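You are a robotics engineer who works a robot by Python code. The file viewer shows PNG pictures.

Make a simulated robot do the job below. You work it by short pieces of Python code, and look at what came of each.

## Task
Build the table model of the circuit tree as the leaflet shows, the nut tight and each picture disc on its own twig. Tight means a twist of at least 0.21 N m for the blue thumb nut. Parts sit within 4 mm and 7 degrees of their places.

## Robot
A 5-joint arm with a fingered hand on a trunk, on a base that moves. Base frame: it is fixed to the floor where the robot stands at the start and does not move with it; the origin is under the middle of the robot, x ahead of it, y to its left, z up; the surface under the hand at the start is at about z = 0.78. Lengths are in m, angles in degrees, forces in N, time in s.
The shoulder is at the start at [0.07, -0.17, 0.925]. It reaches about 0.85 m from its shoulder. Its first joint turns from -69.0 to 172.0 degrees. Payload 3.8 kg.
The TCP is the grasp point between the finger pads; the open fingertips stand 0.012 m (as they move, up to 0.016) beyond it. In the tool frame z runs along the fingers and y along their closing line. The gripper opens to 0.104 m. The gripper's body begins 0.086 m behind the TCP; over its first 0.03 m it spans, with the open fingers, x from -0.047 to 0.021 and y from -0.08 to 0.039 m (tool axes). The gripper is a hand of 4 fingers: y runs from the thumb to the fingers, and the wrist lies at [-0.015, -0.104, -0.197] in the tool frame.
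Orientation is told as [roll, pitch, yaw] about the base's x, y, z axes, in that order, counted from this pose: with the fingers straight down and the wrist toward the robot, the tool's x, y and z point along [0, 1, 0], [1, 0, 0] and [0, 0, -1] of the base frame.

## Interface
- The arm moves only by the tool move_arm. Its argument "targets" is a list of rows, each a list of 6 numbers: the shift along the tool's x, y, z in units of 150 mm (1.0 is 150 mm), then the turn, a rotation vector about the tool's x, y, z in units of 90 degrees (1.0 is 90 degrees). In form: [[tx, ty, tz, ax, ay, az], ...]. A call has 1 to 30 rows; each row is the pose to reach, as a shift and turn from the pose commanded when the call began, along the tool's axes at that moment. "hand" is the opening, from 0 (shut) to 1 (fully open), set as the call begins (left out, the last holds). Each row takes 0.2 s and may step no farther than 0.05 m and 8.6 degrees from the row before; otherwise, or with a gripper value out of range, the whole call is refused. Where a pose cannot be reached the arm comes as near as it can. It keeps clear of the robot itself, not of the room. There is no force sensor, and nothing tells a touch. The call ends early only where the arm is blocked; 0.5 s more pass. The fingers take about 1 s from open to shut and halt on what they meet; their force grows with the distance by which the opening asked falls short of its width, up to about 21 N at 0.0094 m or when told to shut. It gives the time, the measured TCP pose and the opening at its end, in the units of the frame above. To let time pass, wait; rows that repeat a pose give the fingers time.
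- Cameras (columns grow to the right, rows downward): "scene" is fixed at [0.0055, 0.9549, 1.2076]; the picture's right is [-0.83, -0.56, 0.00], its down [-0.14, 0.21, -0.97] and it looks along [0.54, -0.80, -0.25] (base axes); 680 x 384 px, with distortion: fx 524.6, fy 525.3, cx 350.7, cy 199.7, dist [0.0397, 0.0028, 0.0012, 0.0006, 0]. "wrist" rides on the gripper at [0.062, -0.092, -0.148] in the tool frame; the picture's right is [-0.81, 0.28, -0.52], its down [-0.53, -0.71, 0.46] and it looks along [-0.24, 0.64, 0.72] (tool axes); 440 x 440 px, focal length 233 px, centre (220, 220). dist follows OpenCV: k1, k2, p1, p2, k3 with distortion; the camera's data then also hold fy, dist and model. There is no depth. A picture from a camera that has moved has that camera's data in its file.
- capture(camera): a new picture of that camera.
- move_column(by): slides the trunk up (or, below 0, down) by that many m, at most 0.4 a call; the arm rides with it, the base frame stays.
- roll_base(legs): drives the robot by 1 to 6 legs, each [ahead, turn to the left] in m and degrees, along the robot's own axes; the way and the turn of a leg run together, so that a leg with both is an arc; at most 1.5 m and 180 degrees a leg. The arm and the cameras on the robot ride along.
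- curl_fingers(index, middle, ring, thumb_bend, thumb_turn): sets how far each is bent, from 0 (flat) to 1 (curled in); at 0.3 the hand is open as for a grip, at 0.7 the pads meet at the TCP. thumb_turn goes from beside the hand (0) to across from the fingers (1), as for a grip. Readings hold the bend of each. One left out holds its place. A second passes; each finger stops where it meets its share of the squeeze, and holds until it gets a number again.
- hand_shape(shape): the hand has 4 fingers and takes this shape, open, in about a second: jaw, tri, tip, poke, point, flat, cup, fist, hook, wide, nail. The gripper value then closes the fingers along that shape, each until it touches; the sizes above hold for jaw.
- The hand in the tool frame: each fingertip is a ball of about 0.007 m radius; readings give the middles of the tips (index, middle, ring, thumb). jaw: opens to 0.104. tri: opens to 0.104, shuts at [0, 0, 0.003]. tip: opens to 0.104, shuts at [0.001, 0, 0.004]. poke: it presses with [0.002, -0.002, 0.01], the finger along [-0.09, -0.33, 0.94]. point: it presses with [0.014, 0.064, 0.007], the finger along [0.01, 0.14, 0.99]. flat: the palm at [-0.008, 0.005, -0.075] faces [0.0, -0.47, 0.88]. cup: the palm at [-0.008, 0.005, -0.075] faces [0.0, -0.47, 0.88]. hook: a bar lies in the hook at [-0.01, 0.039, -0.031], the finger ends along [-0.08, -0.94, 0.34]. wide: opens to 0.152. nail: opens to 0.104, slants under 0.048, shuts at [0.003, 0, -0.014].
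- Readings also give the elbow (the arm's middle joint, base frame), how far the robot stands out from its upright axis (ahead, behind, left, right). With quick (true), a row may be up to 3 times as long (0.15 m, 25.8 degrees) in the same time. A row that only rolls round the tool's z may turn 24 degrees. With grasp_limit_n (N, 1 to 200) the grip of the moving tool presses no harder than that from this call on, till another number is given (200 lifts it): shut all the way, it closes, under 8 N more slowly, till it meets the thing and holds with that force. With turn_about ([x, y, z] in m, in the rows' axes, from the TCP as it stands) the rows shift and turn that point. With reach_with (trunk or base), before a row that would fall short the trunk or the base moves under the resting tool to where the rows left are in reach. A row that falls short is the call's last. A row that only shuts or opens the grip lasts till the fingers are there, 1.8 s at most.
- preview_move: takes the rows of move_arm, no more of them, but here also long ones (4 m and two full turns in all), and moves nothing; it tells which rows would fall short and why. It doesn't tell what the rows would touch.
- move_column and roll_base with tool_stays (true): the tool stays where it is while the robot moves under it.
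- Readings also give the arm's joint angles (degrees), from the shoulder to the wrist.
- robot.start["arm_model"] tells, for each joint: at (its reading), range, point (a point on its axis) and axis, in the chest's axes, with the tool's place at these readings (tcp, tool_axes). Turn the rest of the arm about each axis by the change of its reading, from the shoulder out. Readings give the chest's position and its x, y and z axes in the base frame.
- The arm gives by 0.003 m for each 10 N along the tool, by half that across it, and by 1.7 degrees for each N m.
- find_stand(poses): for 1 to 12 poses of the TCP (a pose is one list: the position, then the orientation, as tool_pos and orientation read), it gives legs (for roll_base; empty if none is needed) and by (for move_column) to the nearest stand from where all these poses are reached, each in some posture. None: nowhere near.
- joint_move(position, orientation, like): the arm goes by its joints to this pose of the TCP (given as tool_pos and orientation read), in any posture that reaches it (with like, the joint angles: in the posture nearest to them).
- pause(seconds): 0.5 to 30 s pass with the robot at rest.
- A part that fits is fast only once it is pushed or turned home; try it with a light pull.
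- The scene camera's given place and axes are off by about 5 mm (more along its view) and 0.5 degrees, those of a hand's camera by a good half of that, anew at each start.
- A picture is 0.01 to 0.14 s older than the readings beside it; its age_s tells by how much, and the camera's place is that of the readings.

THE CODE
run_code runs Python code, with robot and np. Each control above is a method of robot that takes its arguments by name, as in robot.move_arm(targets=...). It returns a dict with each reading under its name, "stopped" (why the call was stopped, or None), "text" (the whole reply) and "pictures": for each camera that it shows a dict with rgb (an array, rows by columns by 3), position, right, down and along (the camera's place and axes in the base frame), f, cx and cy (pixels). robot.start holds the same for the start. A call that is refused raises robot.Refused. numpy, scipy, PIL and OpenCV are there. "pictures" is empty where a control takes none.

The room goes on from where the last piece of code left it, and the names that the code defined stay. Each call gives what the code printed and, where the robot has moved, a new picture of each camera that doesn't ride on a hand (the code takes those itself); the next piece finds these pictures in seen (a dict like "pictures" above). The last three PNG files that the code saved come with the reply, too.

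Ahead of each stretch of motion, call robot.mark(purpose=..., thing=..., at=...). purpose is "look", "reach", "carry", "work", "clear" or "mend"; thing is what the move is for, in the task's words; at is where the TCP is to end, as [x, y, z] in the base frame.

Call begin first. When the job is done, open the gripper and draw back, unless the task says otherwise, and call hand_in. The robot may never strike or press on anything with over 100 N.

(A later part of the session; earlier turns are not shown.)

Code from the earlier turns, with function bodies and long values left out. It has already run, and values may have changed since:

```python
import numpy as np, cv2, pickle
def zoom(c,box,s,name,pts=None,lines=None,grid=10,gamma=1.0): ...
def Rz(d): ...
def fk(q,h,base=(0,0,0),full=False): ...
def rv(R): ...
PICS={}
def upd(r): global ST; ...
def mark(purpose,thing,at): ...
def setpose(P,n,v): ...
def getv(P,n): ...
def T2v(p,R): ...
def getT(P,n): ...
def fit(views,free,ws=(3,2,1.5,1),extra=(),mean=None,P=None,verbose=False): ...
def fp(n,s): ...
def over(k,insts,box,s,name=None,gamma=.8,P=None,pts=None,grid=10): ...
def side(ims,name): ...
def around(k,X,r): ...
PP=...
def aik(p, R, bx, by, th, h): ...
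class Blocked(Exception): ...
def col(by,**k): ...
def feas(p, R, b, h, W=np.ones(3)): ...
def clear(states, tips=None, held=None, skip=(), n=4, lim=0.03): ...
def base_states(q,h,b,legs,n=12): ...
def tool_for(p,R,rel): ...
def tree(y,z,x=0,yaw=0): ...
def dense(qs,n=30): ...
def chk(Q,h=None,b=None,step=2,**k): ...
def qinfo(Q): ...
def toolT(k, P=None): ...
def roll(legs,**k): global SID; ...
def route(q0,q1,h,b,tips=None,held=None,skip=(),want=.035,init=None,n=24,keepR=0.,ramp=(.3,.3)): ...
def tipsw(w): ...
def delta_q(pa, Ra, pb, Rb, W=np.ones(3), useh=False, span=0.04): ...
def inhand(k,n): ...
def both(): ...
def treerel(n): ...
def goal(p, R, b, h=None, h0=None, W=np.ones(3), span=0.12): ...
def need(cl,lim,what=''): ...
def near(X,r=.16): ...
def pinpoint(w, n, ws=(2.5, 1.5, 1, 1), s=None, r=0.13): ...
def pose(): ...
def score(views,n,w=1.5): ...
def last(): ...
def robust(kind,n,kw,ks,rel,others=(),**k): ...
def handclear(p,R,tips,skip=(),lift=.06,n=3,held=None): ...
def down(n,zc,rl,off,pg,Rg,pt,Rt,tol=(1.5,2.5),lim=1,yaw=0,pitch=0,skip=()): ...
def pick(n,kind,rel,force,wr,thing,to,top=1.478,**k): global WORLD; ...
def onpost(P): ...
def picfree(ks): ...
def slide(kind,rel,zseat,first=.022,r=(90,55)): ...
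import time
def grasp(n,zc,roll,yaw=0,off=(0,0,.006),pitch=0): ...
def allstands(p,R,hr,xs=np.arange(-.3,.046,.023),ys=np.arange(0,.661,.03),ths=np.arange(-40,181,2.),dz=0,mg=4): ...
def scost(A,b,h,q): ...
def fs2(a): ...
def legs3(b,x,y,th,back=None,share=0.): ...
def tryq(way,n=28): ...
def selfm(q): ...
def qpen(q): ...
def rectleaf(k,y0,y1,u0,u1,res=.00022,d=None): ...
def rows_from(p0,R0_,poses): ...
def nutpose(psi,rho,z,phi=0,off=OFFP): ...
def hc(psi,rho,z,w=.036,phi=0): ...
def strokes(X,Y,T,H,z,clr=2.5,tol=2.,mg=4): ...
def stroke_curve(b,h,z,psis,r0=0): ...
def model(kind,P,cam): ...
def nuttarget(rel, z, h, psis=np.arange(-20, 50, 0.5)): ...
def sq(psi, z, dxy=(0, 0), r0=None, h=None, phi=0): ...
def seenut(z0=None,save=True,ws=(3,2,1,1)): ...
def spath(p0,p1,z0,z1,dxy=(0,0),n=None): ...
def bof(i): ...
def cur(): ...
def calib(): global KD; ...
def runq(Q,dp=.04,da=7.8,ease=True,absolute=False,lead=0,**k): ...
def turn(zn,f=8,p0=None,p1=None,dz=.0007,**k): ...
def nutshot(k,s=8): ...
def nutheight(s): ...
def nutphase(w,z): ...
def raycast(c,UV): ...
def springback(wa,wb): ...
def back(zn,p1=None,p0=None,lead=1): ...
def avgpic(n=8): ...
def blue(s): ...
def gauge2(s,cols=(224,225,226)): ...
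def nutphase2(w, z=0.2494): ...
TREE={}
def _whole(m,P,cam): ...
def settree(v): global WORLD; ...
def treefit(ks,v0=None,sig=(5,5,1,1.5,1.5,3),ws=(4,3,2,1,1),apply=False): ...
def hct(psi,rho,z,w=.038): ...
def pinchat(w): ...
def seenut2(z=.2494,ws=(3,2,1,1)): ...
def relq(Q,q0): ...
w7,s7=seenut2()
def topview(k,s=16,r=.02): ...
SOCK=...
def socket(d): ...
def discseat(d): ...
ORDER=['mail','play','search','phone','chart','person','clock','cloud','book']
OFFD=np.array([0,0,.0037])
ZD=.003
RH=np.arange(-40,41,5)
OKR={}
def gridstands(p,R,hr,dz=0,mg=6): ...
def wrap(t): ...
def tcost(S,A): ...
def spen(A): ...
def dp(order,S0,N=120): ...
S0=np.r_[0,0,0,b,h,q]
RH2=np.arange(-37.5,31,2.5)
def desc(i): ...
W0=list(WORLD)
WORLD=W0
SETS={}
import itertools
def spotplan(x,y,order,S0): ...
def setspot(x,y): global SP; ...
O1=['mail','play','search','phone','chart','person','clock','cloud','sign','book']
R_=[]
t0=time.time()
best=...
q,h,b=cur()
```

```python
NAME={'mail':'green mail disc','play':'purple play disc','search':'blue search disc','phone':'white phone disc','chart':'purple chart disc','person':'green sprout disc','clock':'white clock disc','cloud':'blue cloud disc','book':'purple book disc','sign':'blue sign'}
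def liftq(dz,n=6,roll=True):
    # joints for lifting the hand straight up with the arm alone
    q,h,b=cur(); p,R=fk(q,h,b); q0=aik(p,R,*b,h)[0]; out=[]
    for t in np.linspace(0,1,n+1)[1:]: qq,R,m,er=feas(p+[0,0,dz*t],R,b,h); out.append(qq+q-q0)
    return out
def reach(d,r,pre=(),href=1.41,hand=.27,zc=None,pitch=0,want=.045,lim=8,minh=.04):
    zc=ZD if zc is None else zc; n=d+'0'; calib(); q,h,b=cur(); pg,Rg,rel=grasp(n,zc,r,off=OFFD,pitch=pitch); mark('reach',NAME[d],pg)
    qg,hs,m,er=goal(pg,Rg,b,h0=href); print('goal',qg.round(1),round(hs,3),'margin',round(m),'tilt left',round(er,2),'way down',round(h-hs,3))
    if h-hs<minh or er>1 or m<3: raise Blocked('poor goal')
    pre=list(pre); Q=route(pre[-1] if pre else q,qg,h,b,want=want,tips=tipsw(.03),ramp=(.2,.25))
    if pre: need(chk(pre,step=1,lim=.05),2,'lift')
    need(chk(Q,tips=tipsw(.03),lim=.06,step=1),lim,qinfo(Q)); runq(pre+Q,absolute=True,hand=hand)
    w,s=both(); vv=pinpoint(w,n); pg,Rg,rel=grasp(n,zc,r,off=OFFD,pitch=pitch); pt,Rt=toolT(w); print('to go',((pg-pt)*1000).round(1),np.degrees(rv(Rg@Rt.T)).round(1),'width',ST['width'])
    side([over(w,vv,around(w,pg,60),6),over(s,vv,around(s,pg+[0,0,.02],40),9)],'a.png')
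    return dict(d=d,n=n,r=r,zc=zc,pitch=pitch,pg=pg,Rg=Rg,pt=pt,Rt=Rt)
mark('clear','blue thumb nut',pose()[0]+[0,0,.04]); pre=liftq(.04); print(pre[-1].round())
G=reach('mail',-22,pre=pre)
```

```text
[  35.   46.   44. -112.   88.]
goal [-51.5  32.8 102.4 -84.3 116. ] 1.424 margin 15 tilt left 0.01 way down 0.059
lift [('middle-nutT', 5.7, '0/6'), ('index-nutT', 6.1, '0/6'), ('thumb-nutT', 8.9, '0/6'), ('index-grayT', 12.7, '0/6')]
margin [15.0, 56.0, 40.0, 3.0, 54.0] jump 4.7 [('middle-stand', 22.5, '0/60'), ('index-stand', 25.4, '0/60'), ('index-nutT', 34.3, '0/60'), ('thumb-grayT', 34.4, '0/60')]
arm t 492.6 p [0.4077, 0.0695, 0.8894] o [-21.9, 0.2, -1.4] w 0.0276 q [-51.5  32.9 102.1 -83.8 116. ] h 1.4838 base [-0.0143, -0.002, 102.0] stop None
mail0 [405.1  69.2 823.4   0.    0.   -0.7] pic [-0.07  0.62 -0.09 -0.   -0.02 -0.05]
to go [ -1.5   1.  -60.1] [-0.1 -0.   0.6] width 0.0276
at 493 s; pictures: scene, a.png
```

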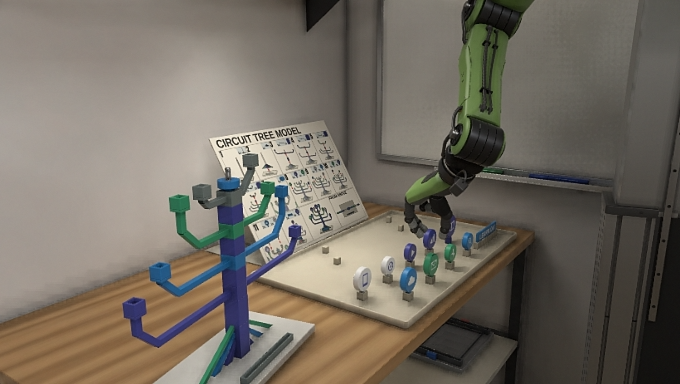

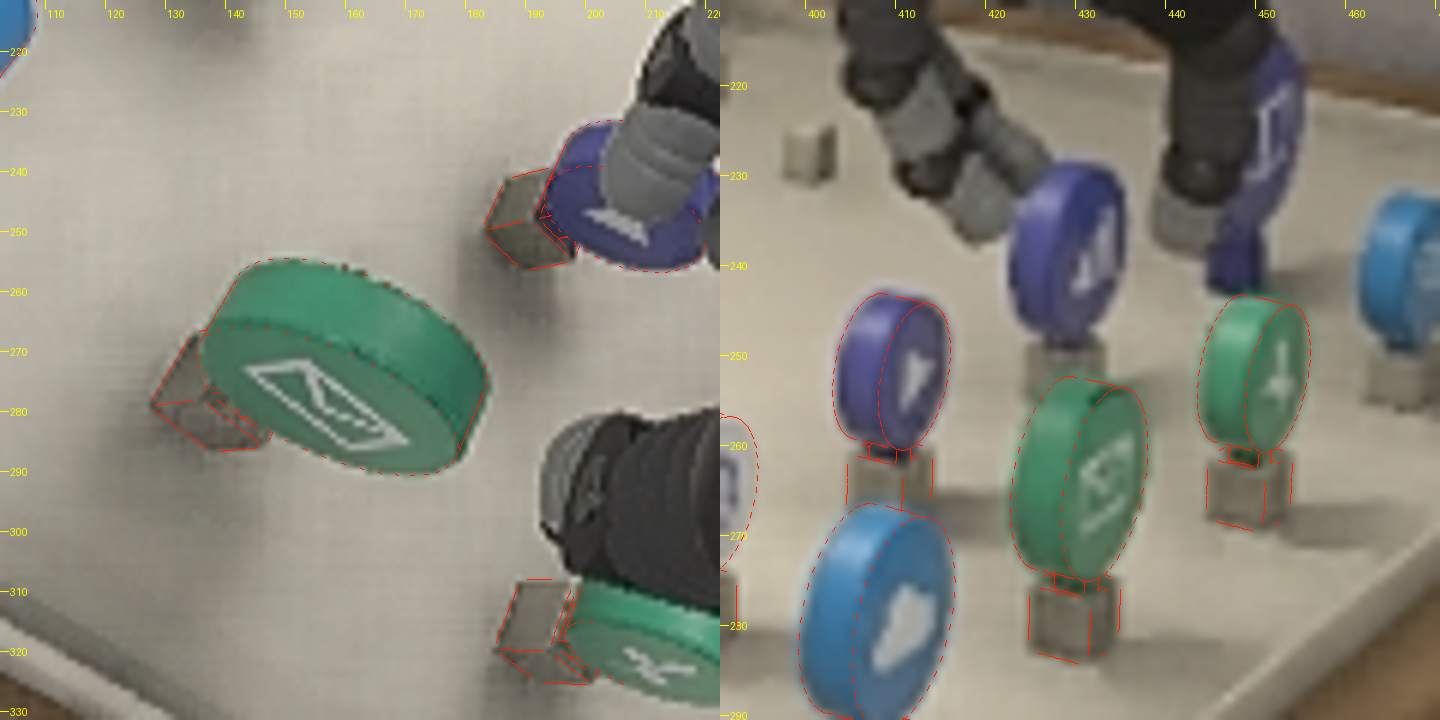

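```python
OFFD=np.array([0,-.001,.0037])
def takedisc(G,force=8,top=1.484,tol=(2.5,1.6),wr=(.004,.013),sw=(160,215,260,315)):
    global WORLD
    n=G['n']; d=G['d']; pg,Rg,_=grasp(n,G['zc'],G['r'],off=OFFD,pitch=G['pitch'])
    w,s,vv,rel,e=down(n,G['zc'],G['r'],OFFD,pg,Rg,G['pt'],G['Rt'],tol=tol,pitch=G['pitch'],skip=[n])
    if abs(e[0])>2.6 or abs(e[1])>4 or abs(e[2])>4: raise Blocked('not centred')
    kind='sign' if d=='sign' else 'd_'+d; tg=tree(0,.002,x=-.0502) if d=='sign' else tree(*discseat(d))
    return pick(n,kind,rel,force,wr,NAME[d],tool_for(*tg,rel)[0],top=top,sw=sw,r=(26,26),dz=-.005)
relD=takedisc(G)
```

```text
off along x 0.9, along closing 0.5, down 60.1 [-0.1 -0.   0.6]
 [('index-h_mail', 20.3), ('index-clock0', 21.3), ('thumb-h_mail', 24.2), ('middle-h_mail', 26.4)]
col t 493.9 p [0.4067, 0.0697, 0.8307] o [-22.0, 0.1, -1.3] w 0.0276 q [-51.4  32.9 102.1 -84.  115.9] h 1.4236 base [-0.0143, -0.002, 102.0] stop None
mail0 [405.   69.4 823.4   0.    0.   -0.5] pic [ 0.25  0.14 -0.33 -0.02 -0.05 -0.01]
left [-0.4  1.  -0.3]
arm t 495.2 p [0.407, 0.0697, 0.8303] o [-22.0, 0.2, -1.3] w 0.008 q [-51.4  32.8 102.  -83.9 115.9] h 1.4235 base [-0.0143, -0.002, 102.0] stop None
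   tips [[0.0086, 0.0103, 0.0041], [-0.0091, 0.0103, 0.004], [-0.0004, -0.0127, 0.0032]]
col t 496.5 p [0.405, 0.069, 0.8893] o [-22.0, 0.2, -1.3] w 0.0066 q [-51.3  32.8 101.9 -83.9 115.8] h 1.4856 base [-0.0143, -0.002, 102.0] stop None
   tips 0.0066 [[0.0092, 0.0089, 0.0033], [-0.0091, 0.0103, 0.004], [-0.0004, -0.0127, 0.0032]]
held [404.   69.3 882.8   4.4   2.5   1. ] score 0.55 tries 10 sd [0.4, 0.4, 0.6, 0.7, 0.6, 1.0] change in hand [ 0.1 -0.7  0.6] [4.4 2.5 1.4]
at 497 s; pictures: scene, b.png, a.png
```

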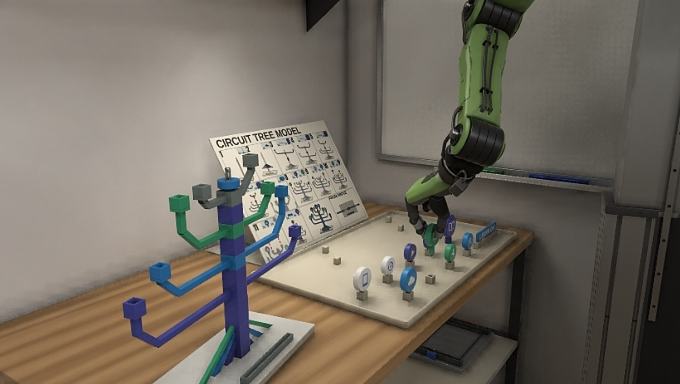

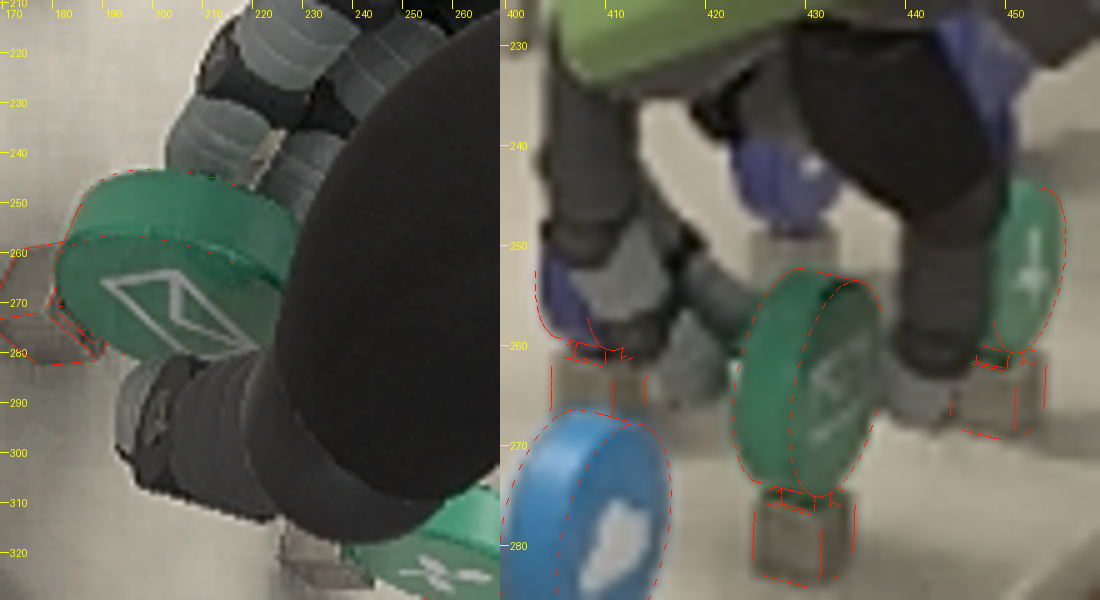

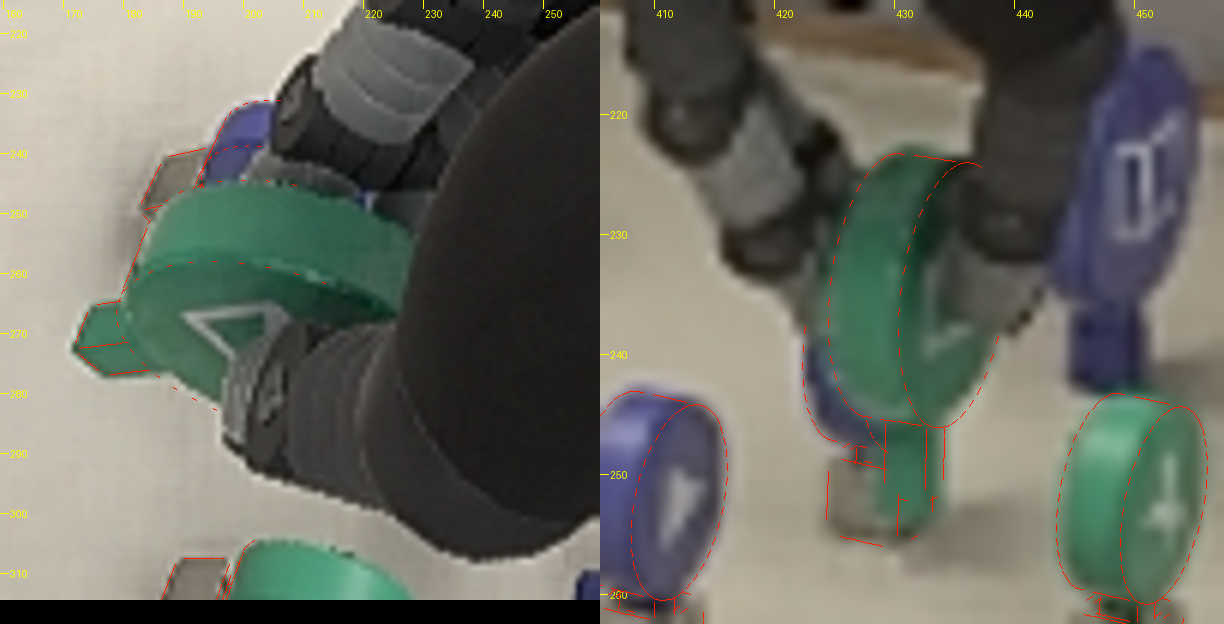

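```python
w,s=avgpic(); vv=near(pose()[0],.13); pf=picfree([w]); fit({w:vv},pf,ws=(2,1,1),mean={k:0 for k in pf}); p,R=toolT(w)
for ph in(13,15,17):
    PP['peg.h']=ph; PP['peg.a']=3.9; v=T2v(p+R@relD[0],R@relD[1]); v[3]=0; setpose(PP,'held',v); it=[('d_mail','held')]+[o+(1,) for o in vv]
    fit({w:it,s:it},{**fp('held',[1.5,1.5,1.5,2,2,2]),'peg.h':1.5,'peg.a':.4,'disc.t':.3,'d_mail.r':.3},ws=(2,1.5,1,1)); print(ph,getv(PP,'held').round(1),{k:round(PP[k],2) for k in('peg.h','peg.a','disc.t','d_mail.r')},round(score({w:it,s:it},'held'),3))
X=getT(PP,'held')[0]
side([zoom(PICS[w],(165,240,215,290),14,None,gamma=.7),zoom(PICS[s],(418,238,444,264),26,None,gamma=.7)],'b.png')
side([over(w,it,(165,240,215,290),14,gamma=.7),over(s,it,(418,218,444,264),15,gamma=.7)],'a.png')
```

```text
13 [404.6  69.1 882.8   1.2   1.6   2. ] {'peg.h': 14.69, 'peg.a': 3.94, 'disc.t': 11.92, 'd_mail.r': np.float64(21.2)} 0.593
15 [404.6  69.  882.9   0.5   1.1   1.8] {'peg.h': 15.48, 'peg.a': 3.91, 'disc.t': 11.92, 'd_mail.r': np.float64(21.27)} 0.604
17 [404.6  68.9 882.9  -0.1   0.5   1.6] {'peg.h': 16.22, 'peg.a': 3.91, 'disc.t': 11.93, 'd_mail.r': np.float64(21.35)} 0.61
at 497 s; pictures: b.png, a.png
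```

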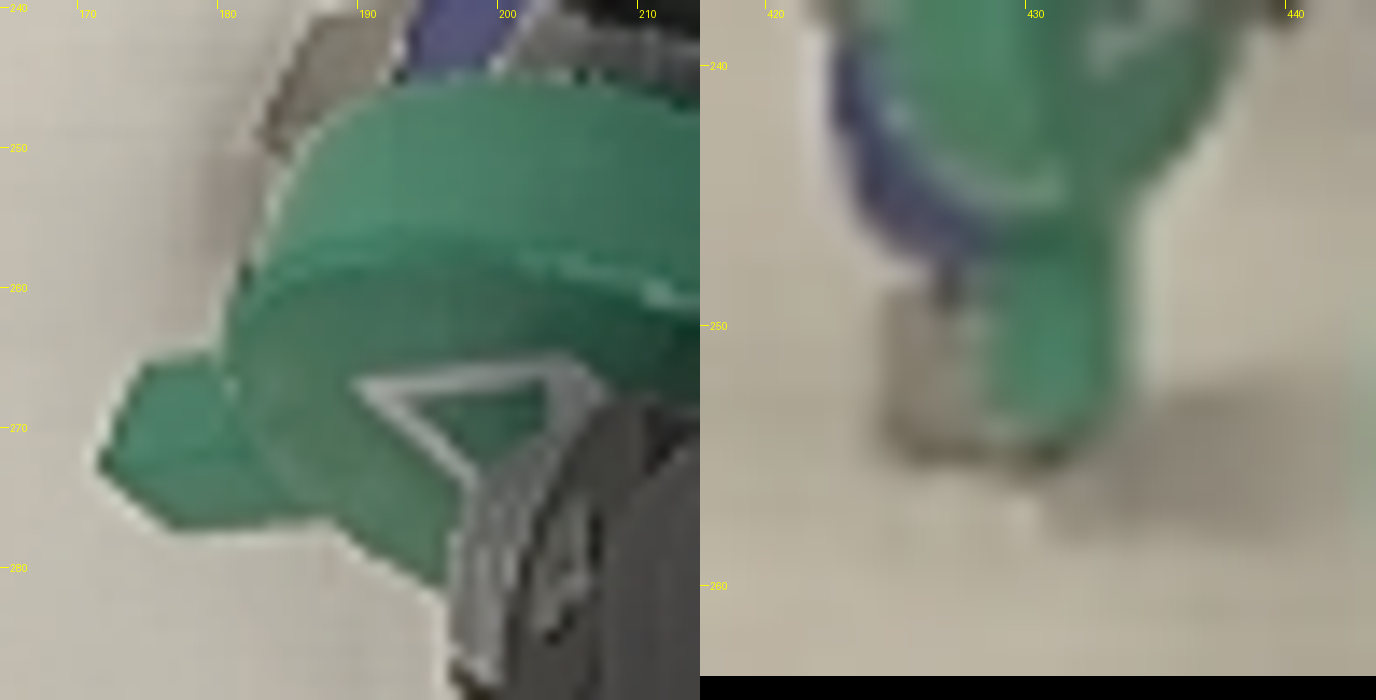

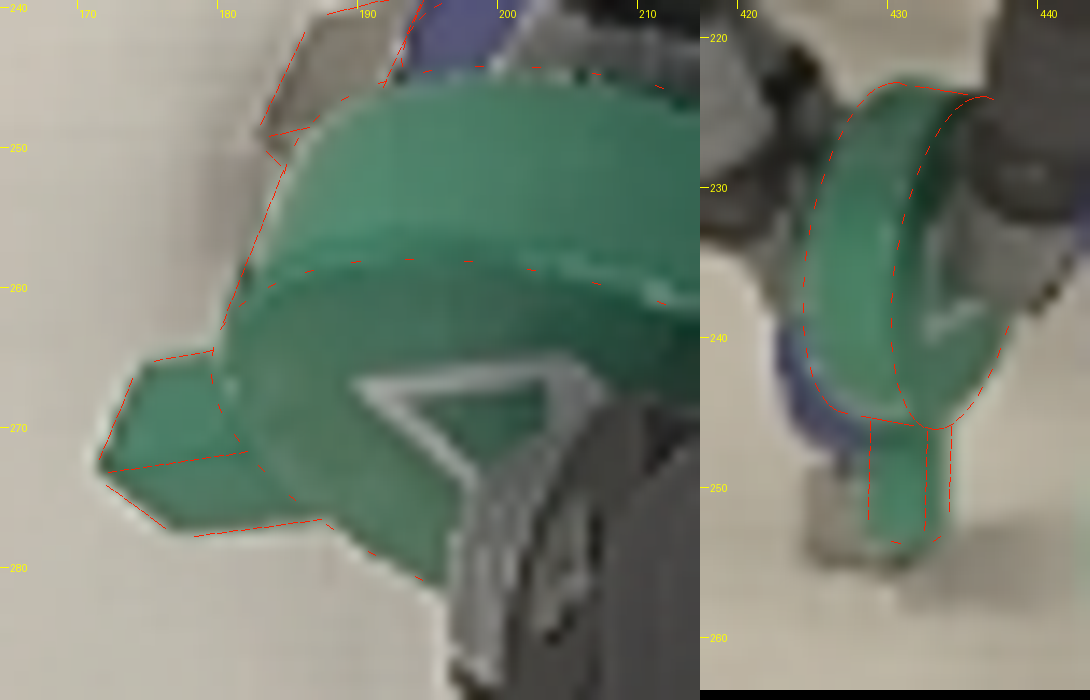

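```python
PP['peg.h']=16.; PP['peg.a']=3.92; relD=inhand(w,'held')
def discseat(d):
    if d=='book': return 0,.2591+(PP['foot.h']+PP['d_book.r']-1.5)/1000
    y,z=socket(d); return y,z+PP['d_'+d+'.r']/1000+.0015
def bestheading(p,R,xy,hr,href,ths=np.arange(15,115,.5)):
    B=allstands(p,R,hr,xs=[xy[0]],ys=[xy[1]],ths=ths); B=B[selfm(B[:,7:])>2]
    return B[np.argmin(spen(B)+np.abs(B[:,6]-href)*6)]
q,h,b=cur(); held=('d_mail',)+relD; pp_,Rp_=tool_for(*tree(*discseat('mail')),relD); a=bestheading(pp_,Rp_,(-.18,.255),(1.3,1.45),1.41); print(fs2(a))
lg=legs3(b,a[3],a[4],a[5]); need(clear(base_states(q,h,b,lg,n=25),held=held,lim=.06),10,str(np.round(lg,2).tolist())); roll(lg)
q,h,b=cur(); print(b,goal(pp_,Rp_,b,h0=1.41))
```

```text
(-0.18 0.26 90) h1.41 q[23, 47, 56, -84, 53]
[[0.0, 21.59], [0.3, -0.0], [0.0, -33.64]] [('held-cloud0', 11.1, '10/74'), ('index-cloud0', 31.9, '12/74'), ('middle-cloud0', 38.2, '14/74'), ('thumb-cloud0', 43.7, '12/74')]
roll t 501.5 p [0.2423, 0.2419, 0.8902] o [-22.0, 0.0, -13.1] w 0.0066 q [-51.3  32.9 102.  -84.  115.9] h 1.4859 base [-0.1812, 0.264, 90.3] stop None
[-0.182   0.2613 90.3266] (array([ 22.3054,  46.9824,  53.2788, -81.5022,  53.6252]), np.float64(1.4215), 33.49783880309556, np.float64(0.004358432937990852))
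at 502 s; pictures: scene
```

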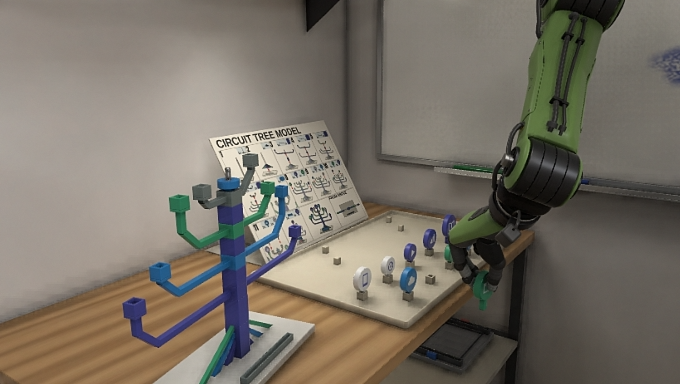

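```python
def pegtip(d,n='held'):
    p,R=getT(PP,n); L=(PP['d_'+d+'.r']+(PP['foot.h'] if d=='book' else PP['peg.h']))/1000; t=p-R[:,2]*L; a,A=getT(PP,'stand'); y,z=(0,.2753) if d=='book' else socket(d)
    return (A.T@(t-a)-[0,y,z])*1000
def seedisc(d,rel,avg=4,**k):
    w,s=avgpic(avg); X=pose()[0]; vv=near(X,.25); pf=picfree([w]); fit({w:vv},pf,ws=(3,2,1),mean={a:0 for a in pf})
    r2=robust('d_'+d,'held',w,s,rel,vv,tries=3,sig=(1.5,1.5,1.5,1.5,1.5,1.5),spread=(1,1,1,2,2,2),good=.5); v=treerel('held'); print('   peg tip from the mouth',pegtip(d).round(1),'tilt',v[3:].round(1))
    it=[('d_'+d,'held')]+vv; Xc=getT(PP,'held')[0]-[0,0,.022]; side([over(w,it,around(w,Xc,50),7),over(s,it,around(s,Xc,44),8)],'a.png'); return r2
def overtwig(d,rel,href=1.41,want=.04,lim=8,minh=.024):
    calib(); q,h,b=cur(); held=('d_'+d,)+rel; tg=tree(*discseat(d)); pp_,Rp_=tool_for(*tg,rel); mark('carry',NAME[d],pp_)
    qg,hs,m,er=goal(pp_,Rp_,b,h0=href); print('goal',qg.round(1),round(hs,3),'margin',round(m),'self',round(selfm(qg)),'tilt left',round(er,2),'way down',round(h-hs,3))
    if hs>h-minh:
        hs=h-minh; qg,_,m,er=goal(pp_,Rp_,b,h=hs); print('  at the lowest hover: tilt left',round(er,2))
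    if er>1.5 or m<3: raise Blocked('poor goal')
    for _ in range(2): qg,_,m,er=goal(tg[0]-fk(qg,hs,b)[1]@rel[0],Rp_,b,h=hs)
    Q=route(q,qg,h,b,held=held,want=want,keepR=.5,ramp=(.2,.2)); need(chk(Q,held=held,lim=.06,step=1),lim,qinfo(Q))
    need(clear([(qg,x,b) for x in np.linspace(h,hs,6)],lim=.04),3,'down'); runq(Q,absolute=True); return seedisc(d,rel)
relD=overtwig('mail',relD)
```

```text
goal [ 22.3  47.   53.3 -81.5  53.6] 1.422 margin 33 self 58 tilt left 0.01 way down 0.064
margin [16.0, 56.0, 42.0, 23.0, 57.0] jump 1.7 [('held-purpleT', 37.7, '53/60'), ('held-blueT', 39.8, '59/60'), ('index-blueT', 41.2, '43/60'), ('middle-blueT', 45.1, '49/60')]
down [('index-purpleT', 17.1, '5/5'), ('middle-blueT', 18.7, '5/5'), ('thumb-purpleT', 20.3, '5/5'), ('middle-purpleT', 23.3, '5/5')]
arm t 505.5 p [0.4857, 0.6466, 1.0523] o [-21.9, -0.9, 8.4] w 0.0063 q [ 21.3  47.   54.8 -82.3  54.4] h 1.4859 base [-0.1812, 0.264, 90.4] stop None
held [ 484.1  646.1 1046.2    0.6   -0.9   10.5] score 0.64 tries 1 sd [0.3, 0.2, 0.3, 0.4, 0.4, 0.6] change in hand [ 0.3 -0.4 -0.5] [ 0.7 -0.6 -0.7]
   peg tip from the mouth [-1.3 -0.4 50.5] tilt [ 0.6 -0.9 -0.8]
at 506 s; pictures: scene, a.png
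```

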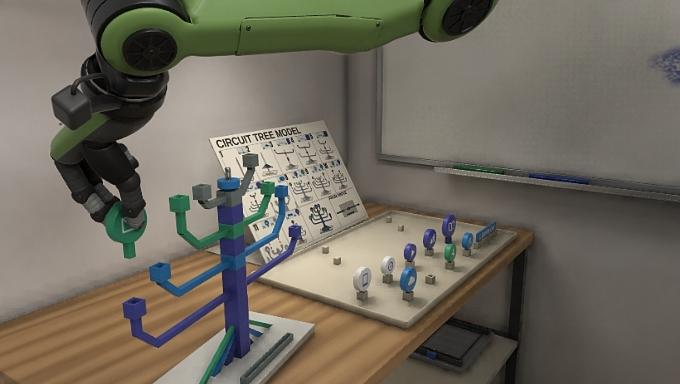

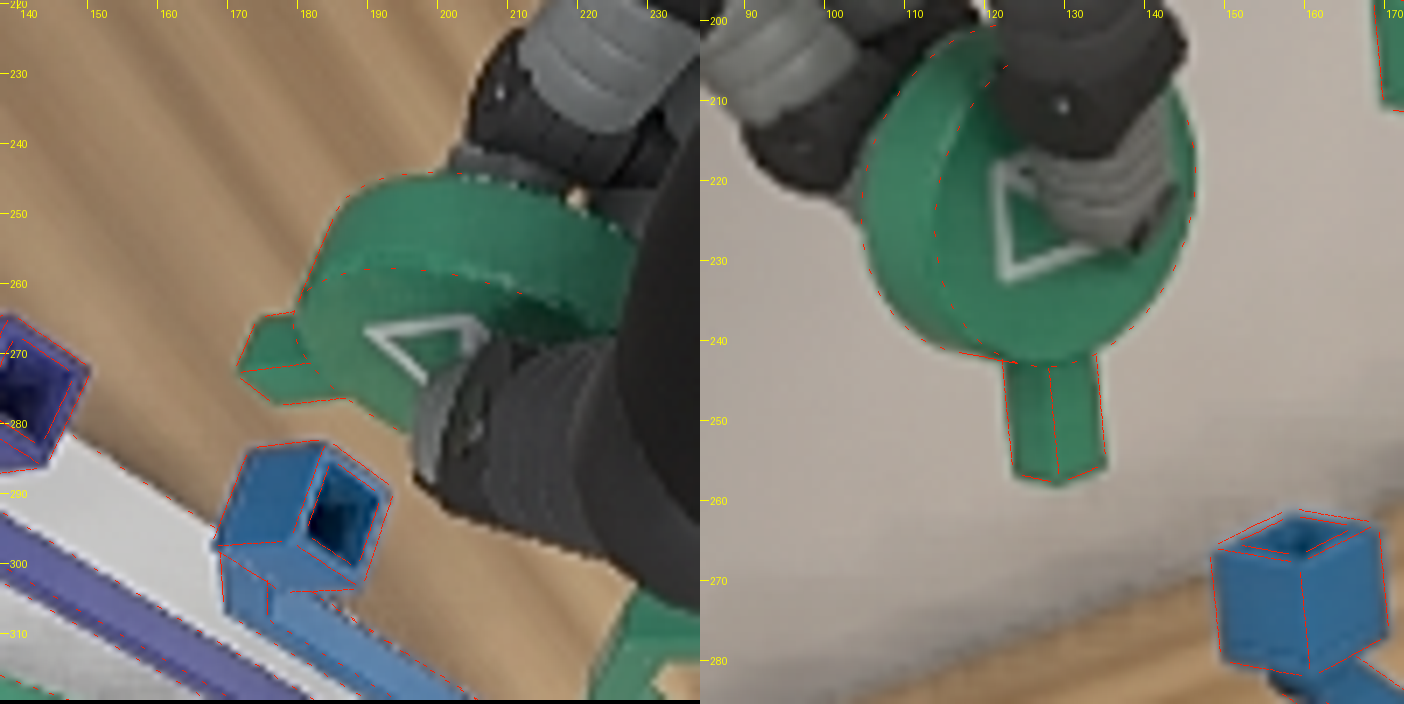

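```python
BR=['purpleT','blueT','greenT','grayT']
def branchfit(ks,sig=(.3,.3,.3,.3,.5,1.),which=BR,extra=()):
    vv=near(tree(0,0)[0],.25); pf=picfree([k for k in ks if k[0]=='W']); fr=dict(pf)
    for n in which: fr.update(fp(n,sig))
    fit({k:vv+list(extra) for k in ks},fr,ws=(2,1,1),mean={k:0 for k in pf})
    for n in which: TREE[n]=(TREE[n][0],treerel(n)); print(n,treerel(n))
def sockT(d):
    k,sd,z,sg=SOCK[d]; p,R=getT(PP,k+'T'); c=p+R@np.array([0,(1 if sd=='L' else -1)*PP[k+sd+'.y2'],PP[k+sd+'.z']])/1000
    return c,(R@Rz(180) if k=='gray' else R)
def target(d):
    if d=='sign': return tree(0,.002,x=-.0502)
    if d=='book': return tree(*discseat(d))
    c,R=sockT(d); return c+R[:,2]*(PP['d_'+d+'.r']/1000+.0015),R
def pegtip(d,n='held'):
    p,R=getT(PP,n); L=(PP['d_'+d+'.r']+(PP['foot.h'] if d=='book' else PP['peg.h']))/1000; c,A=tree(0,.2753) if d=='book' else sockT(d)
    return A.T@(p-R[:,2]*L-c)*1000
w,s=last(); branchfit([w,s,w7,s7],extra=[])
relD=seedisc('mail',relD)
over(last()[1],near(tree(0,0)[0],.25),(110,140,330,384),4,'b.png')
```

```text
purpleT [ 0.32  0.1  90.45 -0.03  0.07  0.21]
blueT [ -0.06   0.06 135.46  -0.04   0.06   0.13]
greenT [ -0.26   0.07 180.48   0.08   0.01  -0.43]
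grayT [  0.09  -0.1  225.43  -0.04  -0.01 179.53]
held [ 483.6  646.4 1046.4    0.6   -1.    10.4] score 0.64 tries 1 sd [0.3, 0.2, 0.3, 0.4, 0.4, 0.6] change in hand [ 0.  -0.1 -0.1] [-0.  -0.1 -0.1]
   peg tip from the mouth [-1.5 -0.2 50.8] tilt [ 0.6 -1.  -0.9]
at 506 s; pictures: a.png, b.png
```

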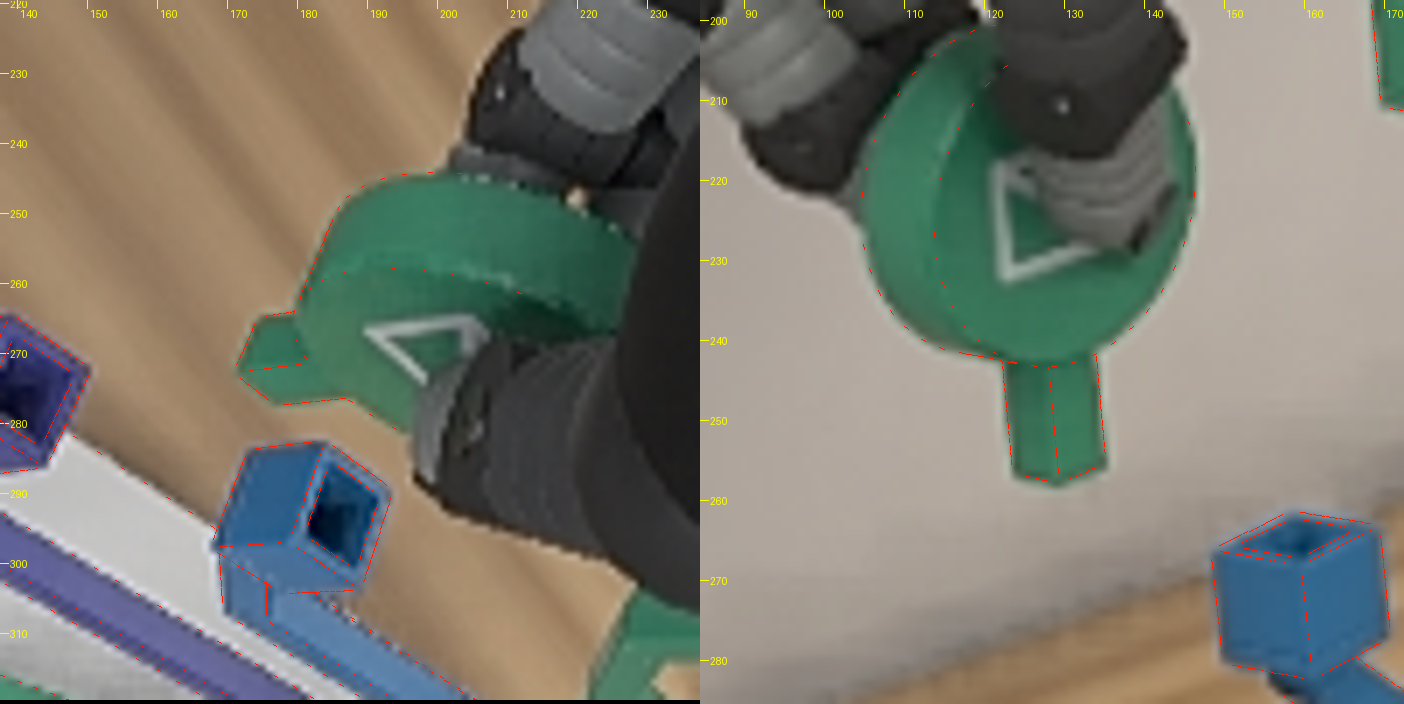

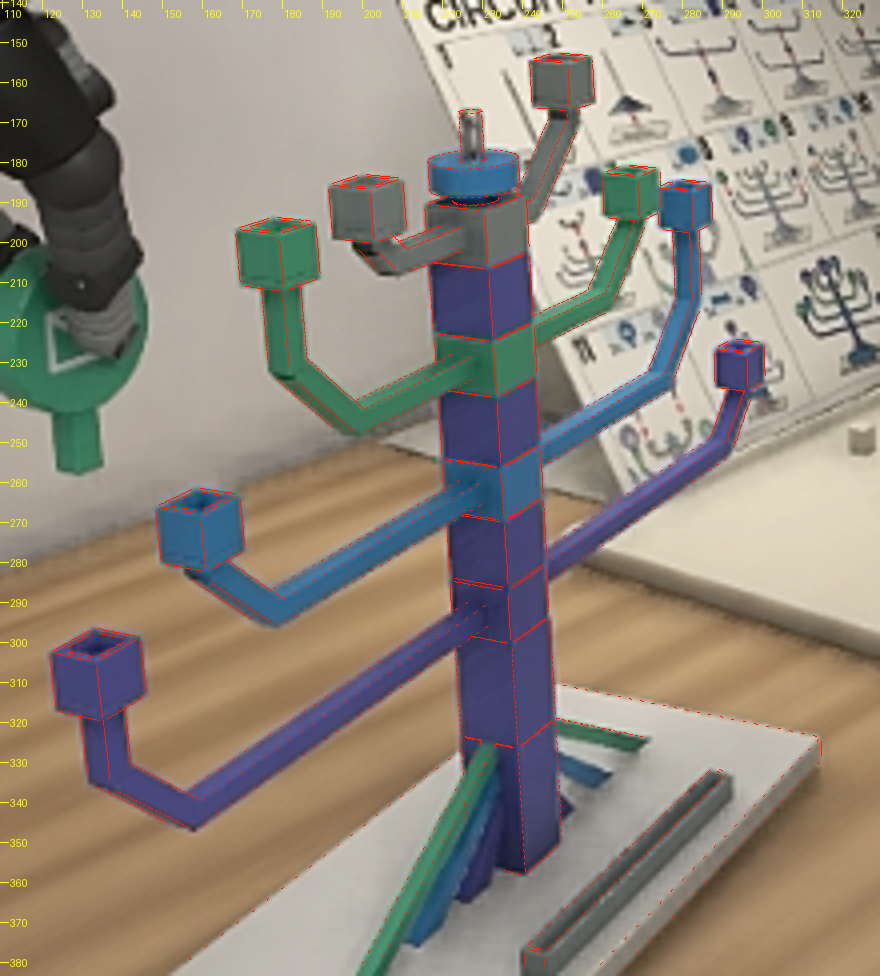

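```python
def align(d,rel,gap=7,tol=1.0,ttol=2.5):
    t=pegtip(d)
    if t[2]>gap+12: col(-(t[2]-gap)/1000); rel=seedisc(d,rel); t=pegtip(d)
    for _ in range(2):
        v=treerel('held')[3:]
        if np.abs(t[:2]).max()<tol and np.abs(v).max()<ttol: break
        c,A=(tree(0,.2753) if d=='book' else sockT(d)); pa,Ra=getT(PP,'held'); L=(PP['d_'+d+'.r']+(PP['foot.h'] if d=='book' else PP['peg.h']))/1000; zt=min(t[2],max(4,t[2]-3))/1000
        tip=pa-Ra[:,2]*L; Rb=A if np.abs(v).max()>1.5 else Ra
        q1,h,m,er=delta_q(tip,Ra,c+A[:,2]*zt,Rb); print('   correct',t.round(1),v.round(1),'left',er.round(1)); runq(dense([cur()[0],q1],10),dp=.012,da=4,ease=False)
        rel=seedisc(d,rel); t=pegtip(d); tol*=1.3; ttol*=1.3
    return rel
relD=align('mail',relD)
```

```text
col t 506.7 p [0.4843, 0.6454, 1.0096] o [-21.9, -1.0, 8.4] w 0.0063 q [ 21.3  47.1  55.  -82.5  54.4] h 1.4409 base [-0.1812, 0.264, 90.4] stop None
held [ 483.3  646.8 1004.     0.6   -1.2   10.6] score 0.58 tries 1 sd [0.4, 0.2, 0.3, 0.4, 0.5, 0.7] change in hand [ 0.2 -0.3 -0.7] [ 0.  -0.1  0.2]
   peg tip from the mouth [-1.5  0.3  8.4] tilt [ 0.6 -1.2 -0.7]
   correct [-1.5  0.3  8.4] [ 0.6 -1.2 -0.7] left [0.1 0.1 0.1]
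arm t 507.1 p [0.4876, 0.6468, 1.0068] o [-21.8, -0.8, 8.4] w 0.0063 q [ 21.5  47.   53.9 -81.6  54.3] h 1.441 base [-0.1812, 0.264, 90.4] stop None
held [ 484.6  646.2 1000.6    0.8   -0.9   10.5] score 0.61 tries 1 sd [0.4, 0.2, 0.3, 0.4, 0.5, 0.7] change in hand [-0.1 -0.3 -0.1] [ 0.1  0.1 -0.1]
   peg tip from the mouth [-0.5 -0.4  5. ] tilt [ 0.8 -0.9 -0.9]
at 507 s; pictures: scene, a.png
```

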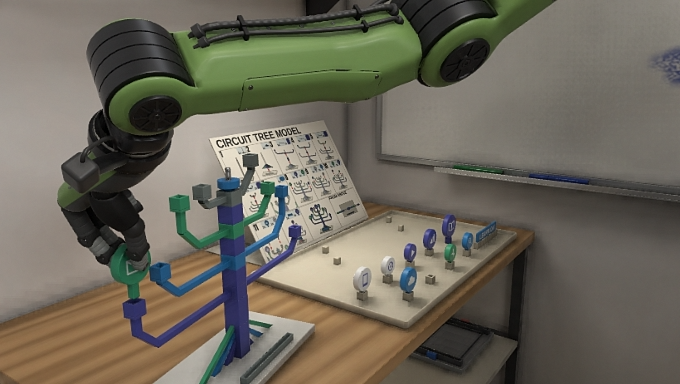

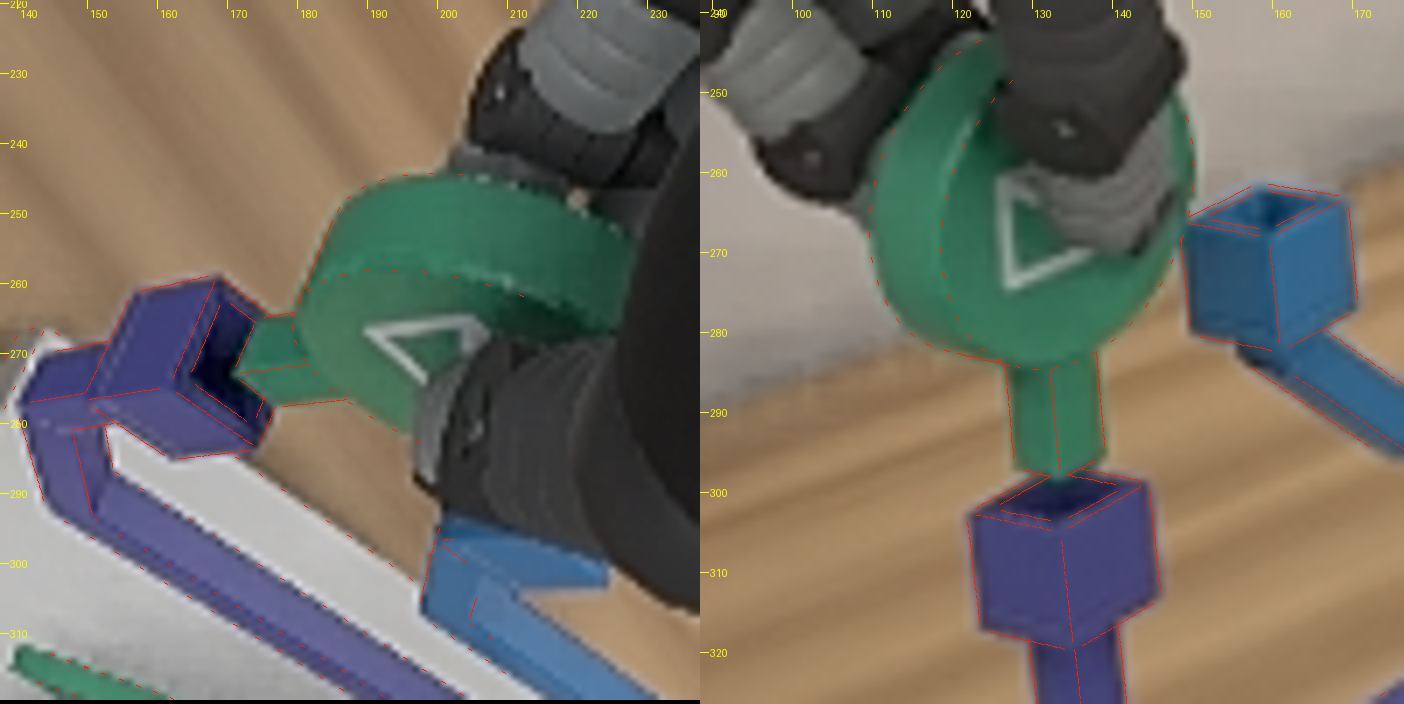

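```python
mark('work',NAME['mail'],pose()[0]-[0,0,.019]); col(-.019); relD=seedisc('mail',relD)
v,_=treefit([last()[1]],sig=(1,1,.5,.5,.5,1),ws=(1.5,1))
```

```text
col t 508.0 p [0.4853, 0.6469, 0.9883] o [-21.7, -0.7, 8.4] w 0.0063 q [ 21.9  46.9  53.6 -81.4  54.1] h 1.4224 base [-0.1812, 0.264, 90.4] stop None
held [484.8 646.9 983.2   0.8  -1.1  10.4] score 0.55 tries 1 sd [0.5, 0.3, 0.4, 1.0, 0.6, 0.8] change in hand [-0.4  0.6  0.5] [-0.2 -0.2 -0.1]
   peg tip from the mouth [ -0.1   0.2 -12.3] tilt [ 0.8 -1.1 -0.9]
tree [521.52 470.12 793.71  -0.05  -0.08  11.35] moved from start [ 6.98 -2.48 -0.05 -0.05 -0.08 -3.75] score 0.68
at 508 s; pictures: scene, a.png
```

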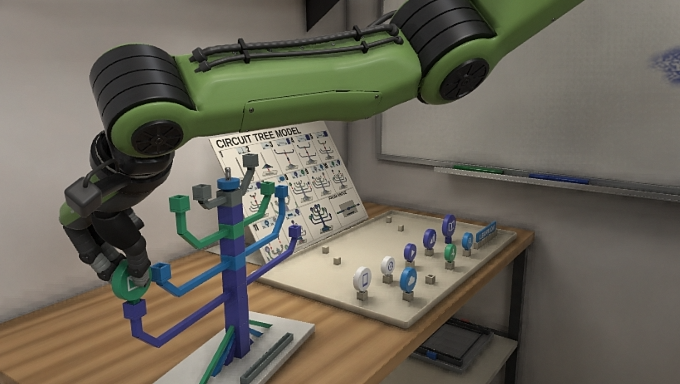

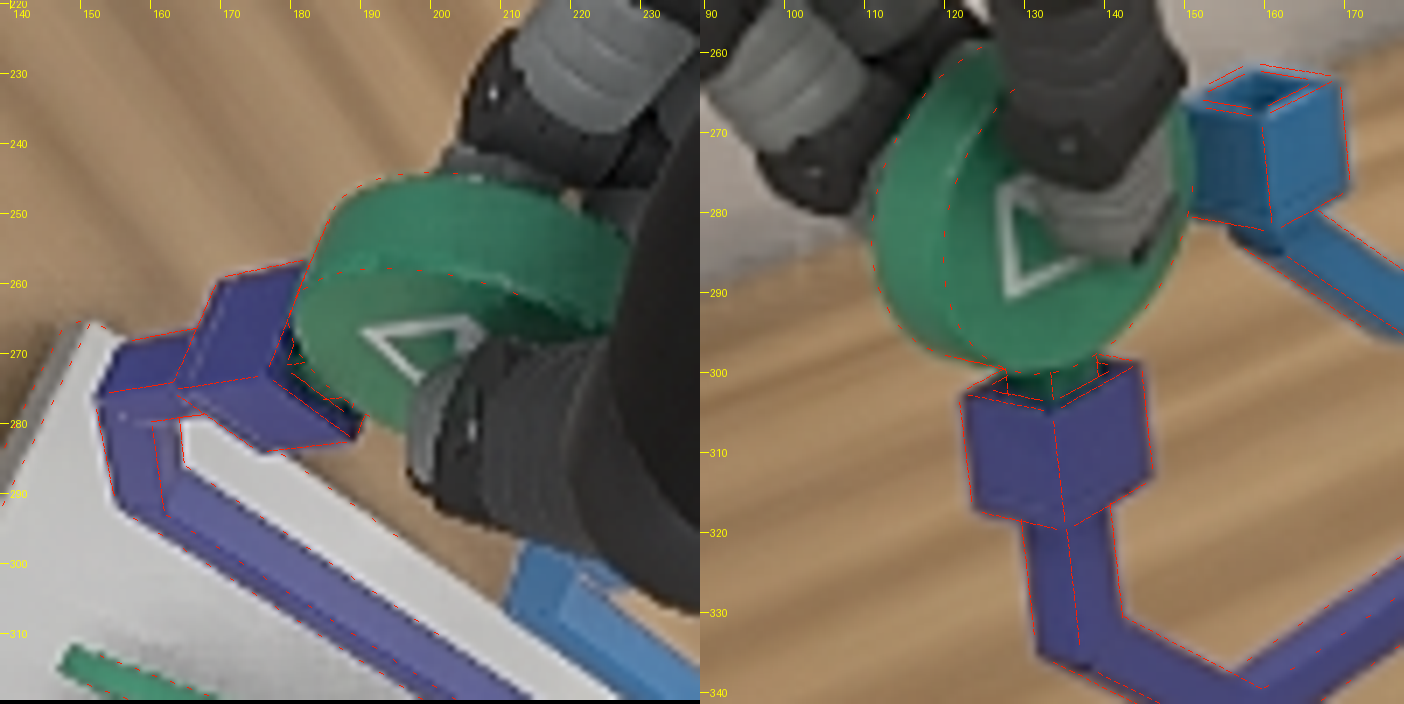

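```python
def vert(dz,**k):
    pt,Rt=pose(); q1,h,m,er=delta_q(pt,Rt,pt+[0,0,dz],Rt); return runq(dense([cur()[0],q1],10),dp=.012,da=4,ease=False,**k)
z0=toolT(last()[0])[0][2]; vert(-.0035); relD=seedisc('mail',relD); print('hand went',round((toolT(last()[0])[0][2]-z0)*1000,1))
v,_=treefit([last()[1]],sig=(1,1,.5,.5,.5,1),ws=(1.5,1))
```

```text
arm t 508.7 p [0.487, 0.6474, 0.9878] o [-21.7, -0.6, 8.4] w 0.0064 q [ 22.2  46.8  52.8 -80.8  53.9] h 1.4237 base [-0.1812, 0.264, 90.4] stop None
held [485.8 645.9 982.1  -0.3  -0.2  10.3] score 0.61 tries 1 sd [0.4, 0.3, 0.4, 1.1, 0.7, 0.7] change in hand [-0.6  0.1 -0.1] [-1.3  0.8 -0.1]
   peg tip from the mouth [  0.1  -1.8 -13.5] tilt [-0.4 -0.2 -1.1]
hand went -1.5
tree [521.48 470.18 793.77  -0.08  -0.11  11.51] moved from start [ 6.94 -2.41  0.01 -0.08 -0.11 -3.59] score 0.67
at 509 s; pictures: scene, a.png
```

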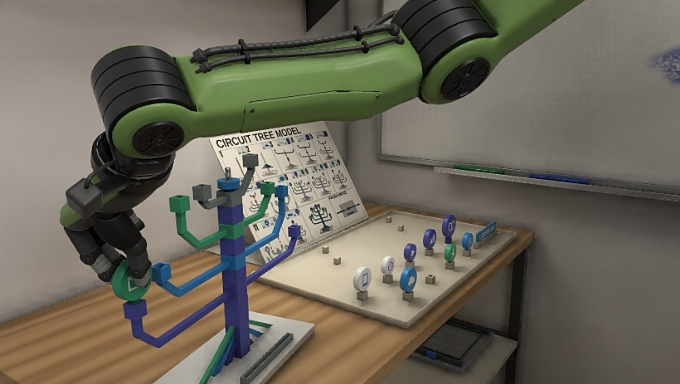

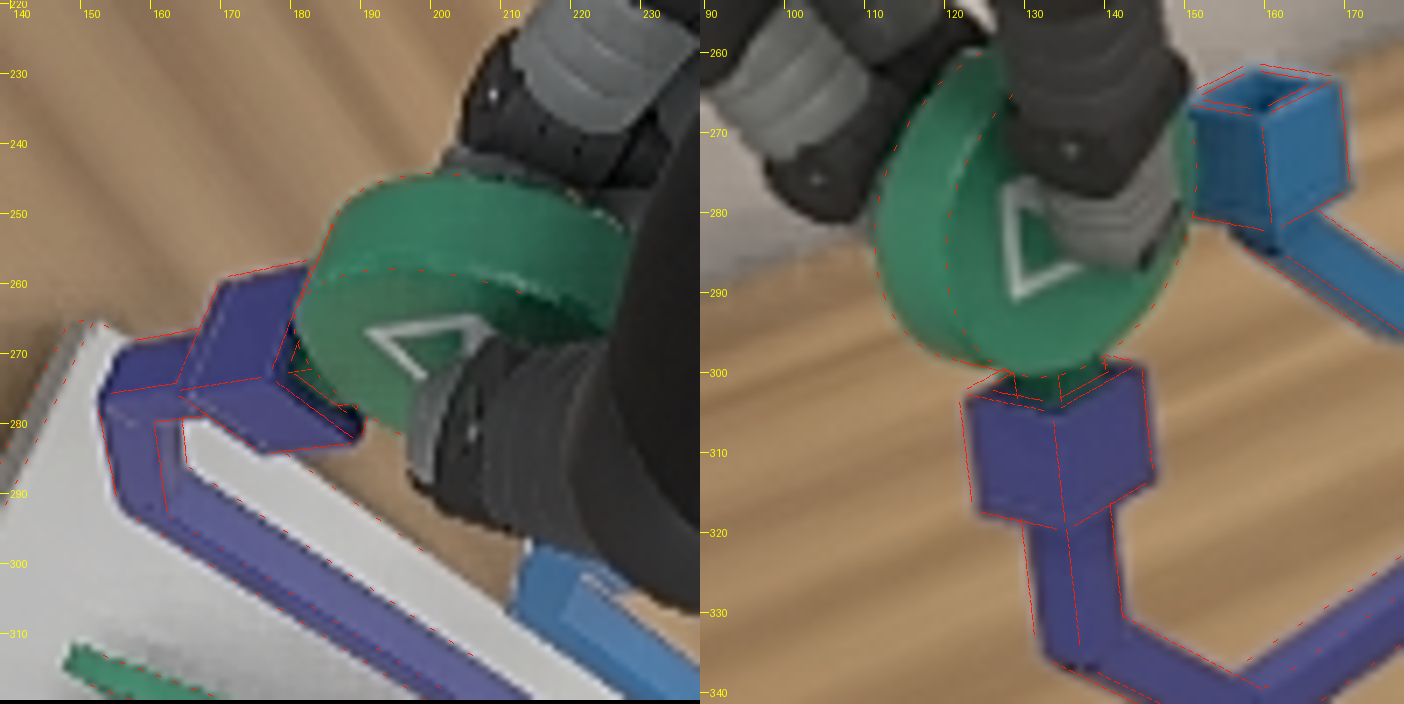

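```python
z0=toolT(last()[0])[0][2]; vert(.006); relD=seedisc('mail',relD); print('hand went',round((toolT(last()[0])[0][2]-z0)*1000,1))
v,_=treefit([last()[1]],sig=(1,1,.5,.5,.5,1),ws=(1.5,1))
```

```text
arm t 509.3 p [0.486, 0.6458, 0.9886] o [-22.1, -0.6, 8.4] w 0.006 q [ 21.6  47.   54.  -81.8  53.9] h 1.4233 base [-0.1812, 0.264, 90.4] stop None
held [485.6 645.8 982.8  -1.7  -0.   10.6] score 0.59 tries 1 sd [0.5, 0.3, 0.4, 1.3, 0.7, 0.8] change in hand [ 0.3 -0.   0.6] [-0.9  0.2  0.3]
   peg tip from the mouth [ -0.3  -2.7 -12.8] tilt [-1.7 -0.  -0.8]
hand went 1.3
tree [521.64 469.99 793.63  -0.04  -0.07  11.51] moved from start [ 7.1  -2.6  -0.14 -0.04 -0.07 -3.59] score 0.67
at 509 s; pictures: scene, a.png
```

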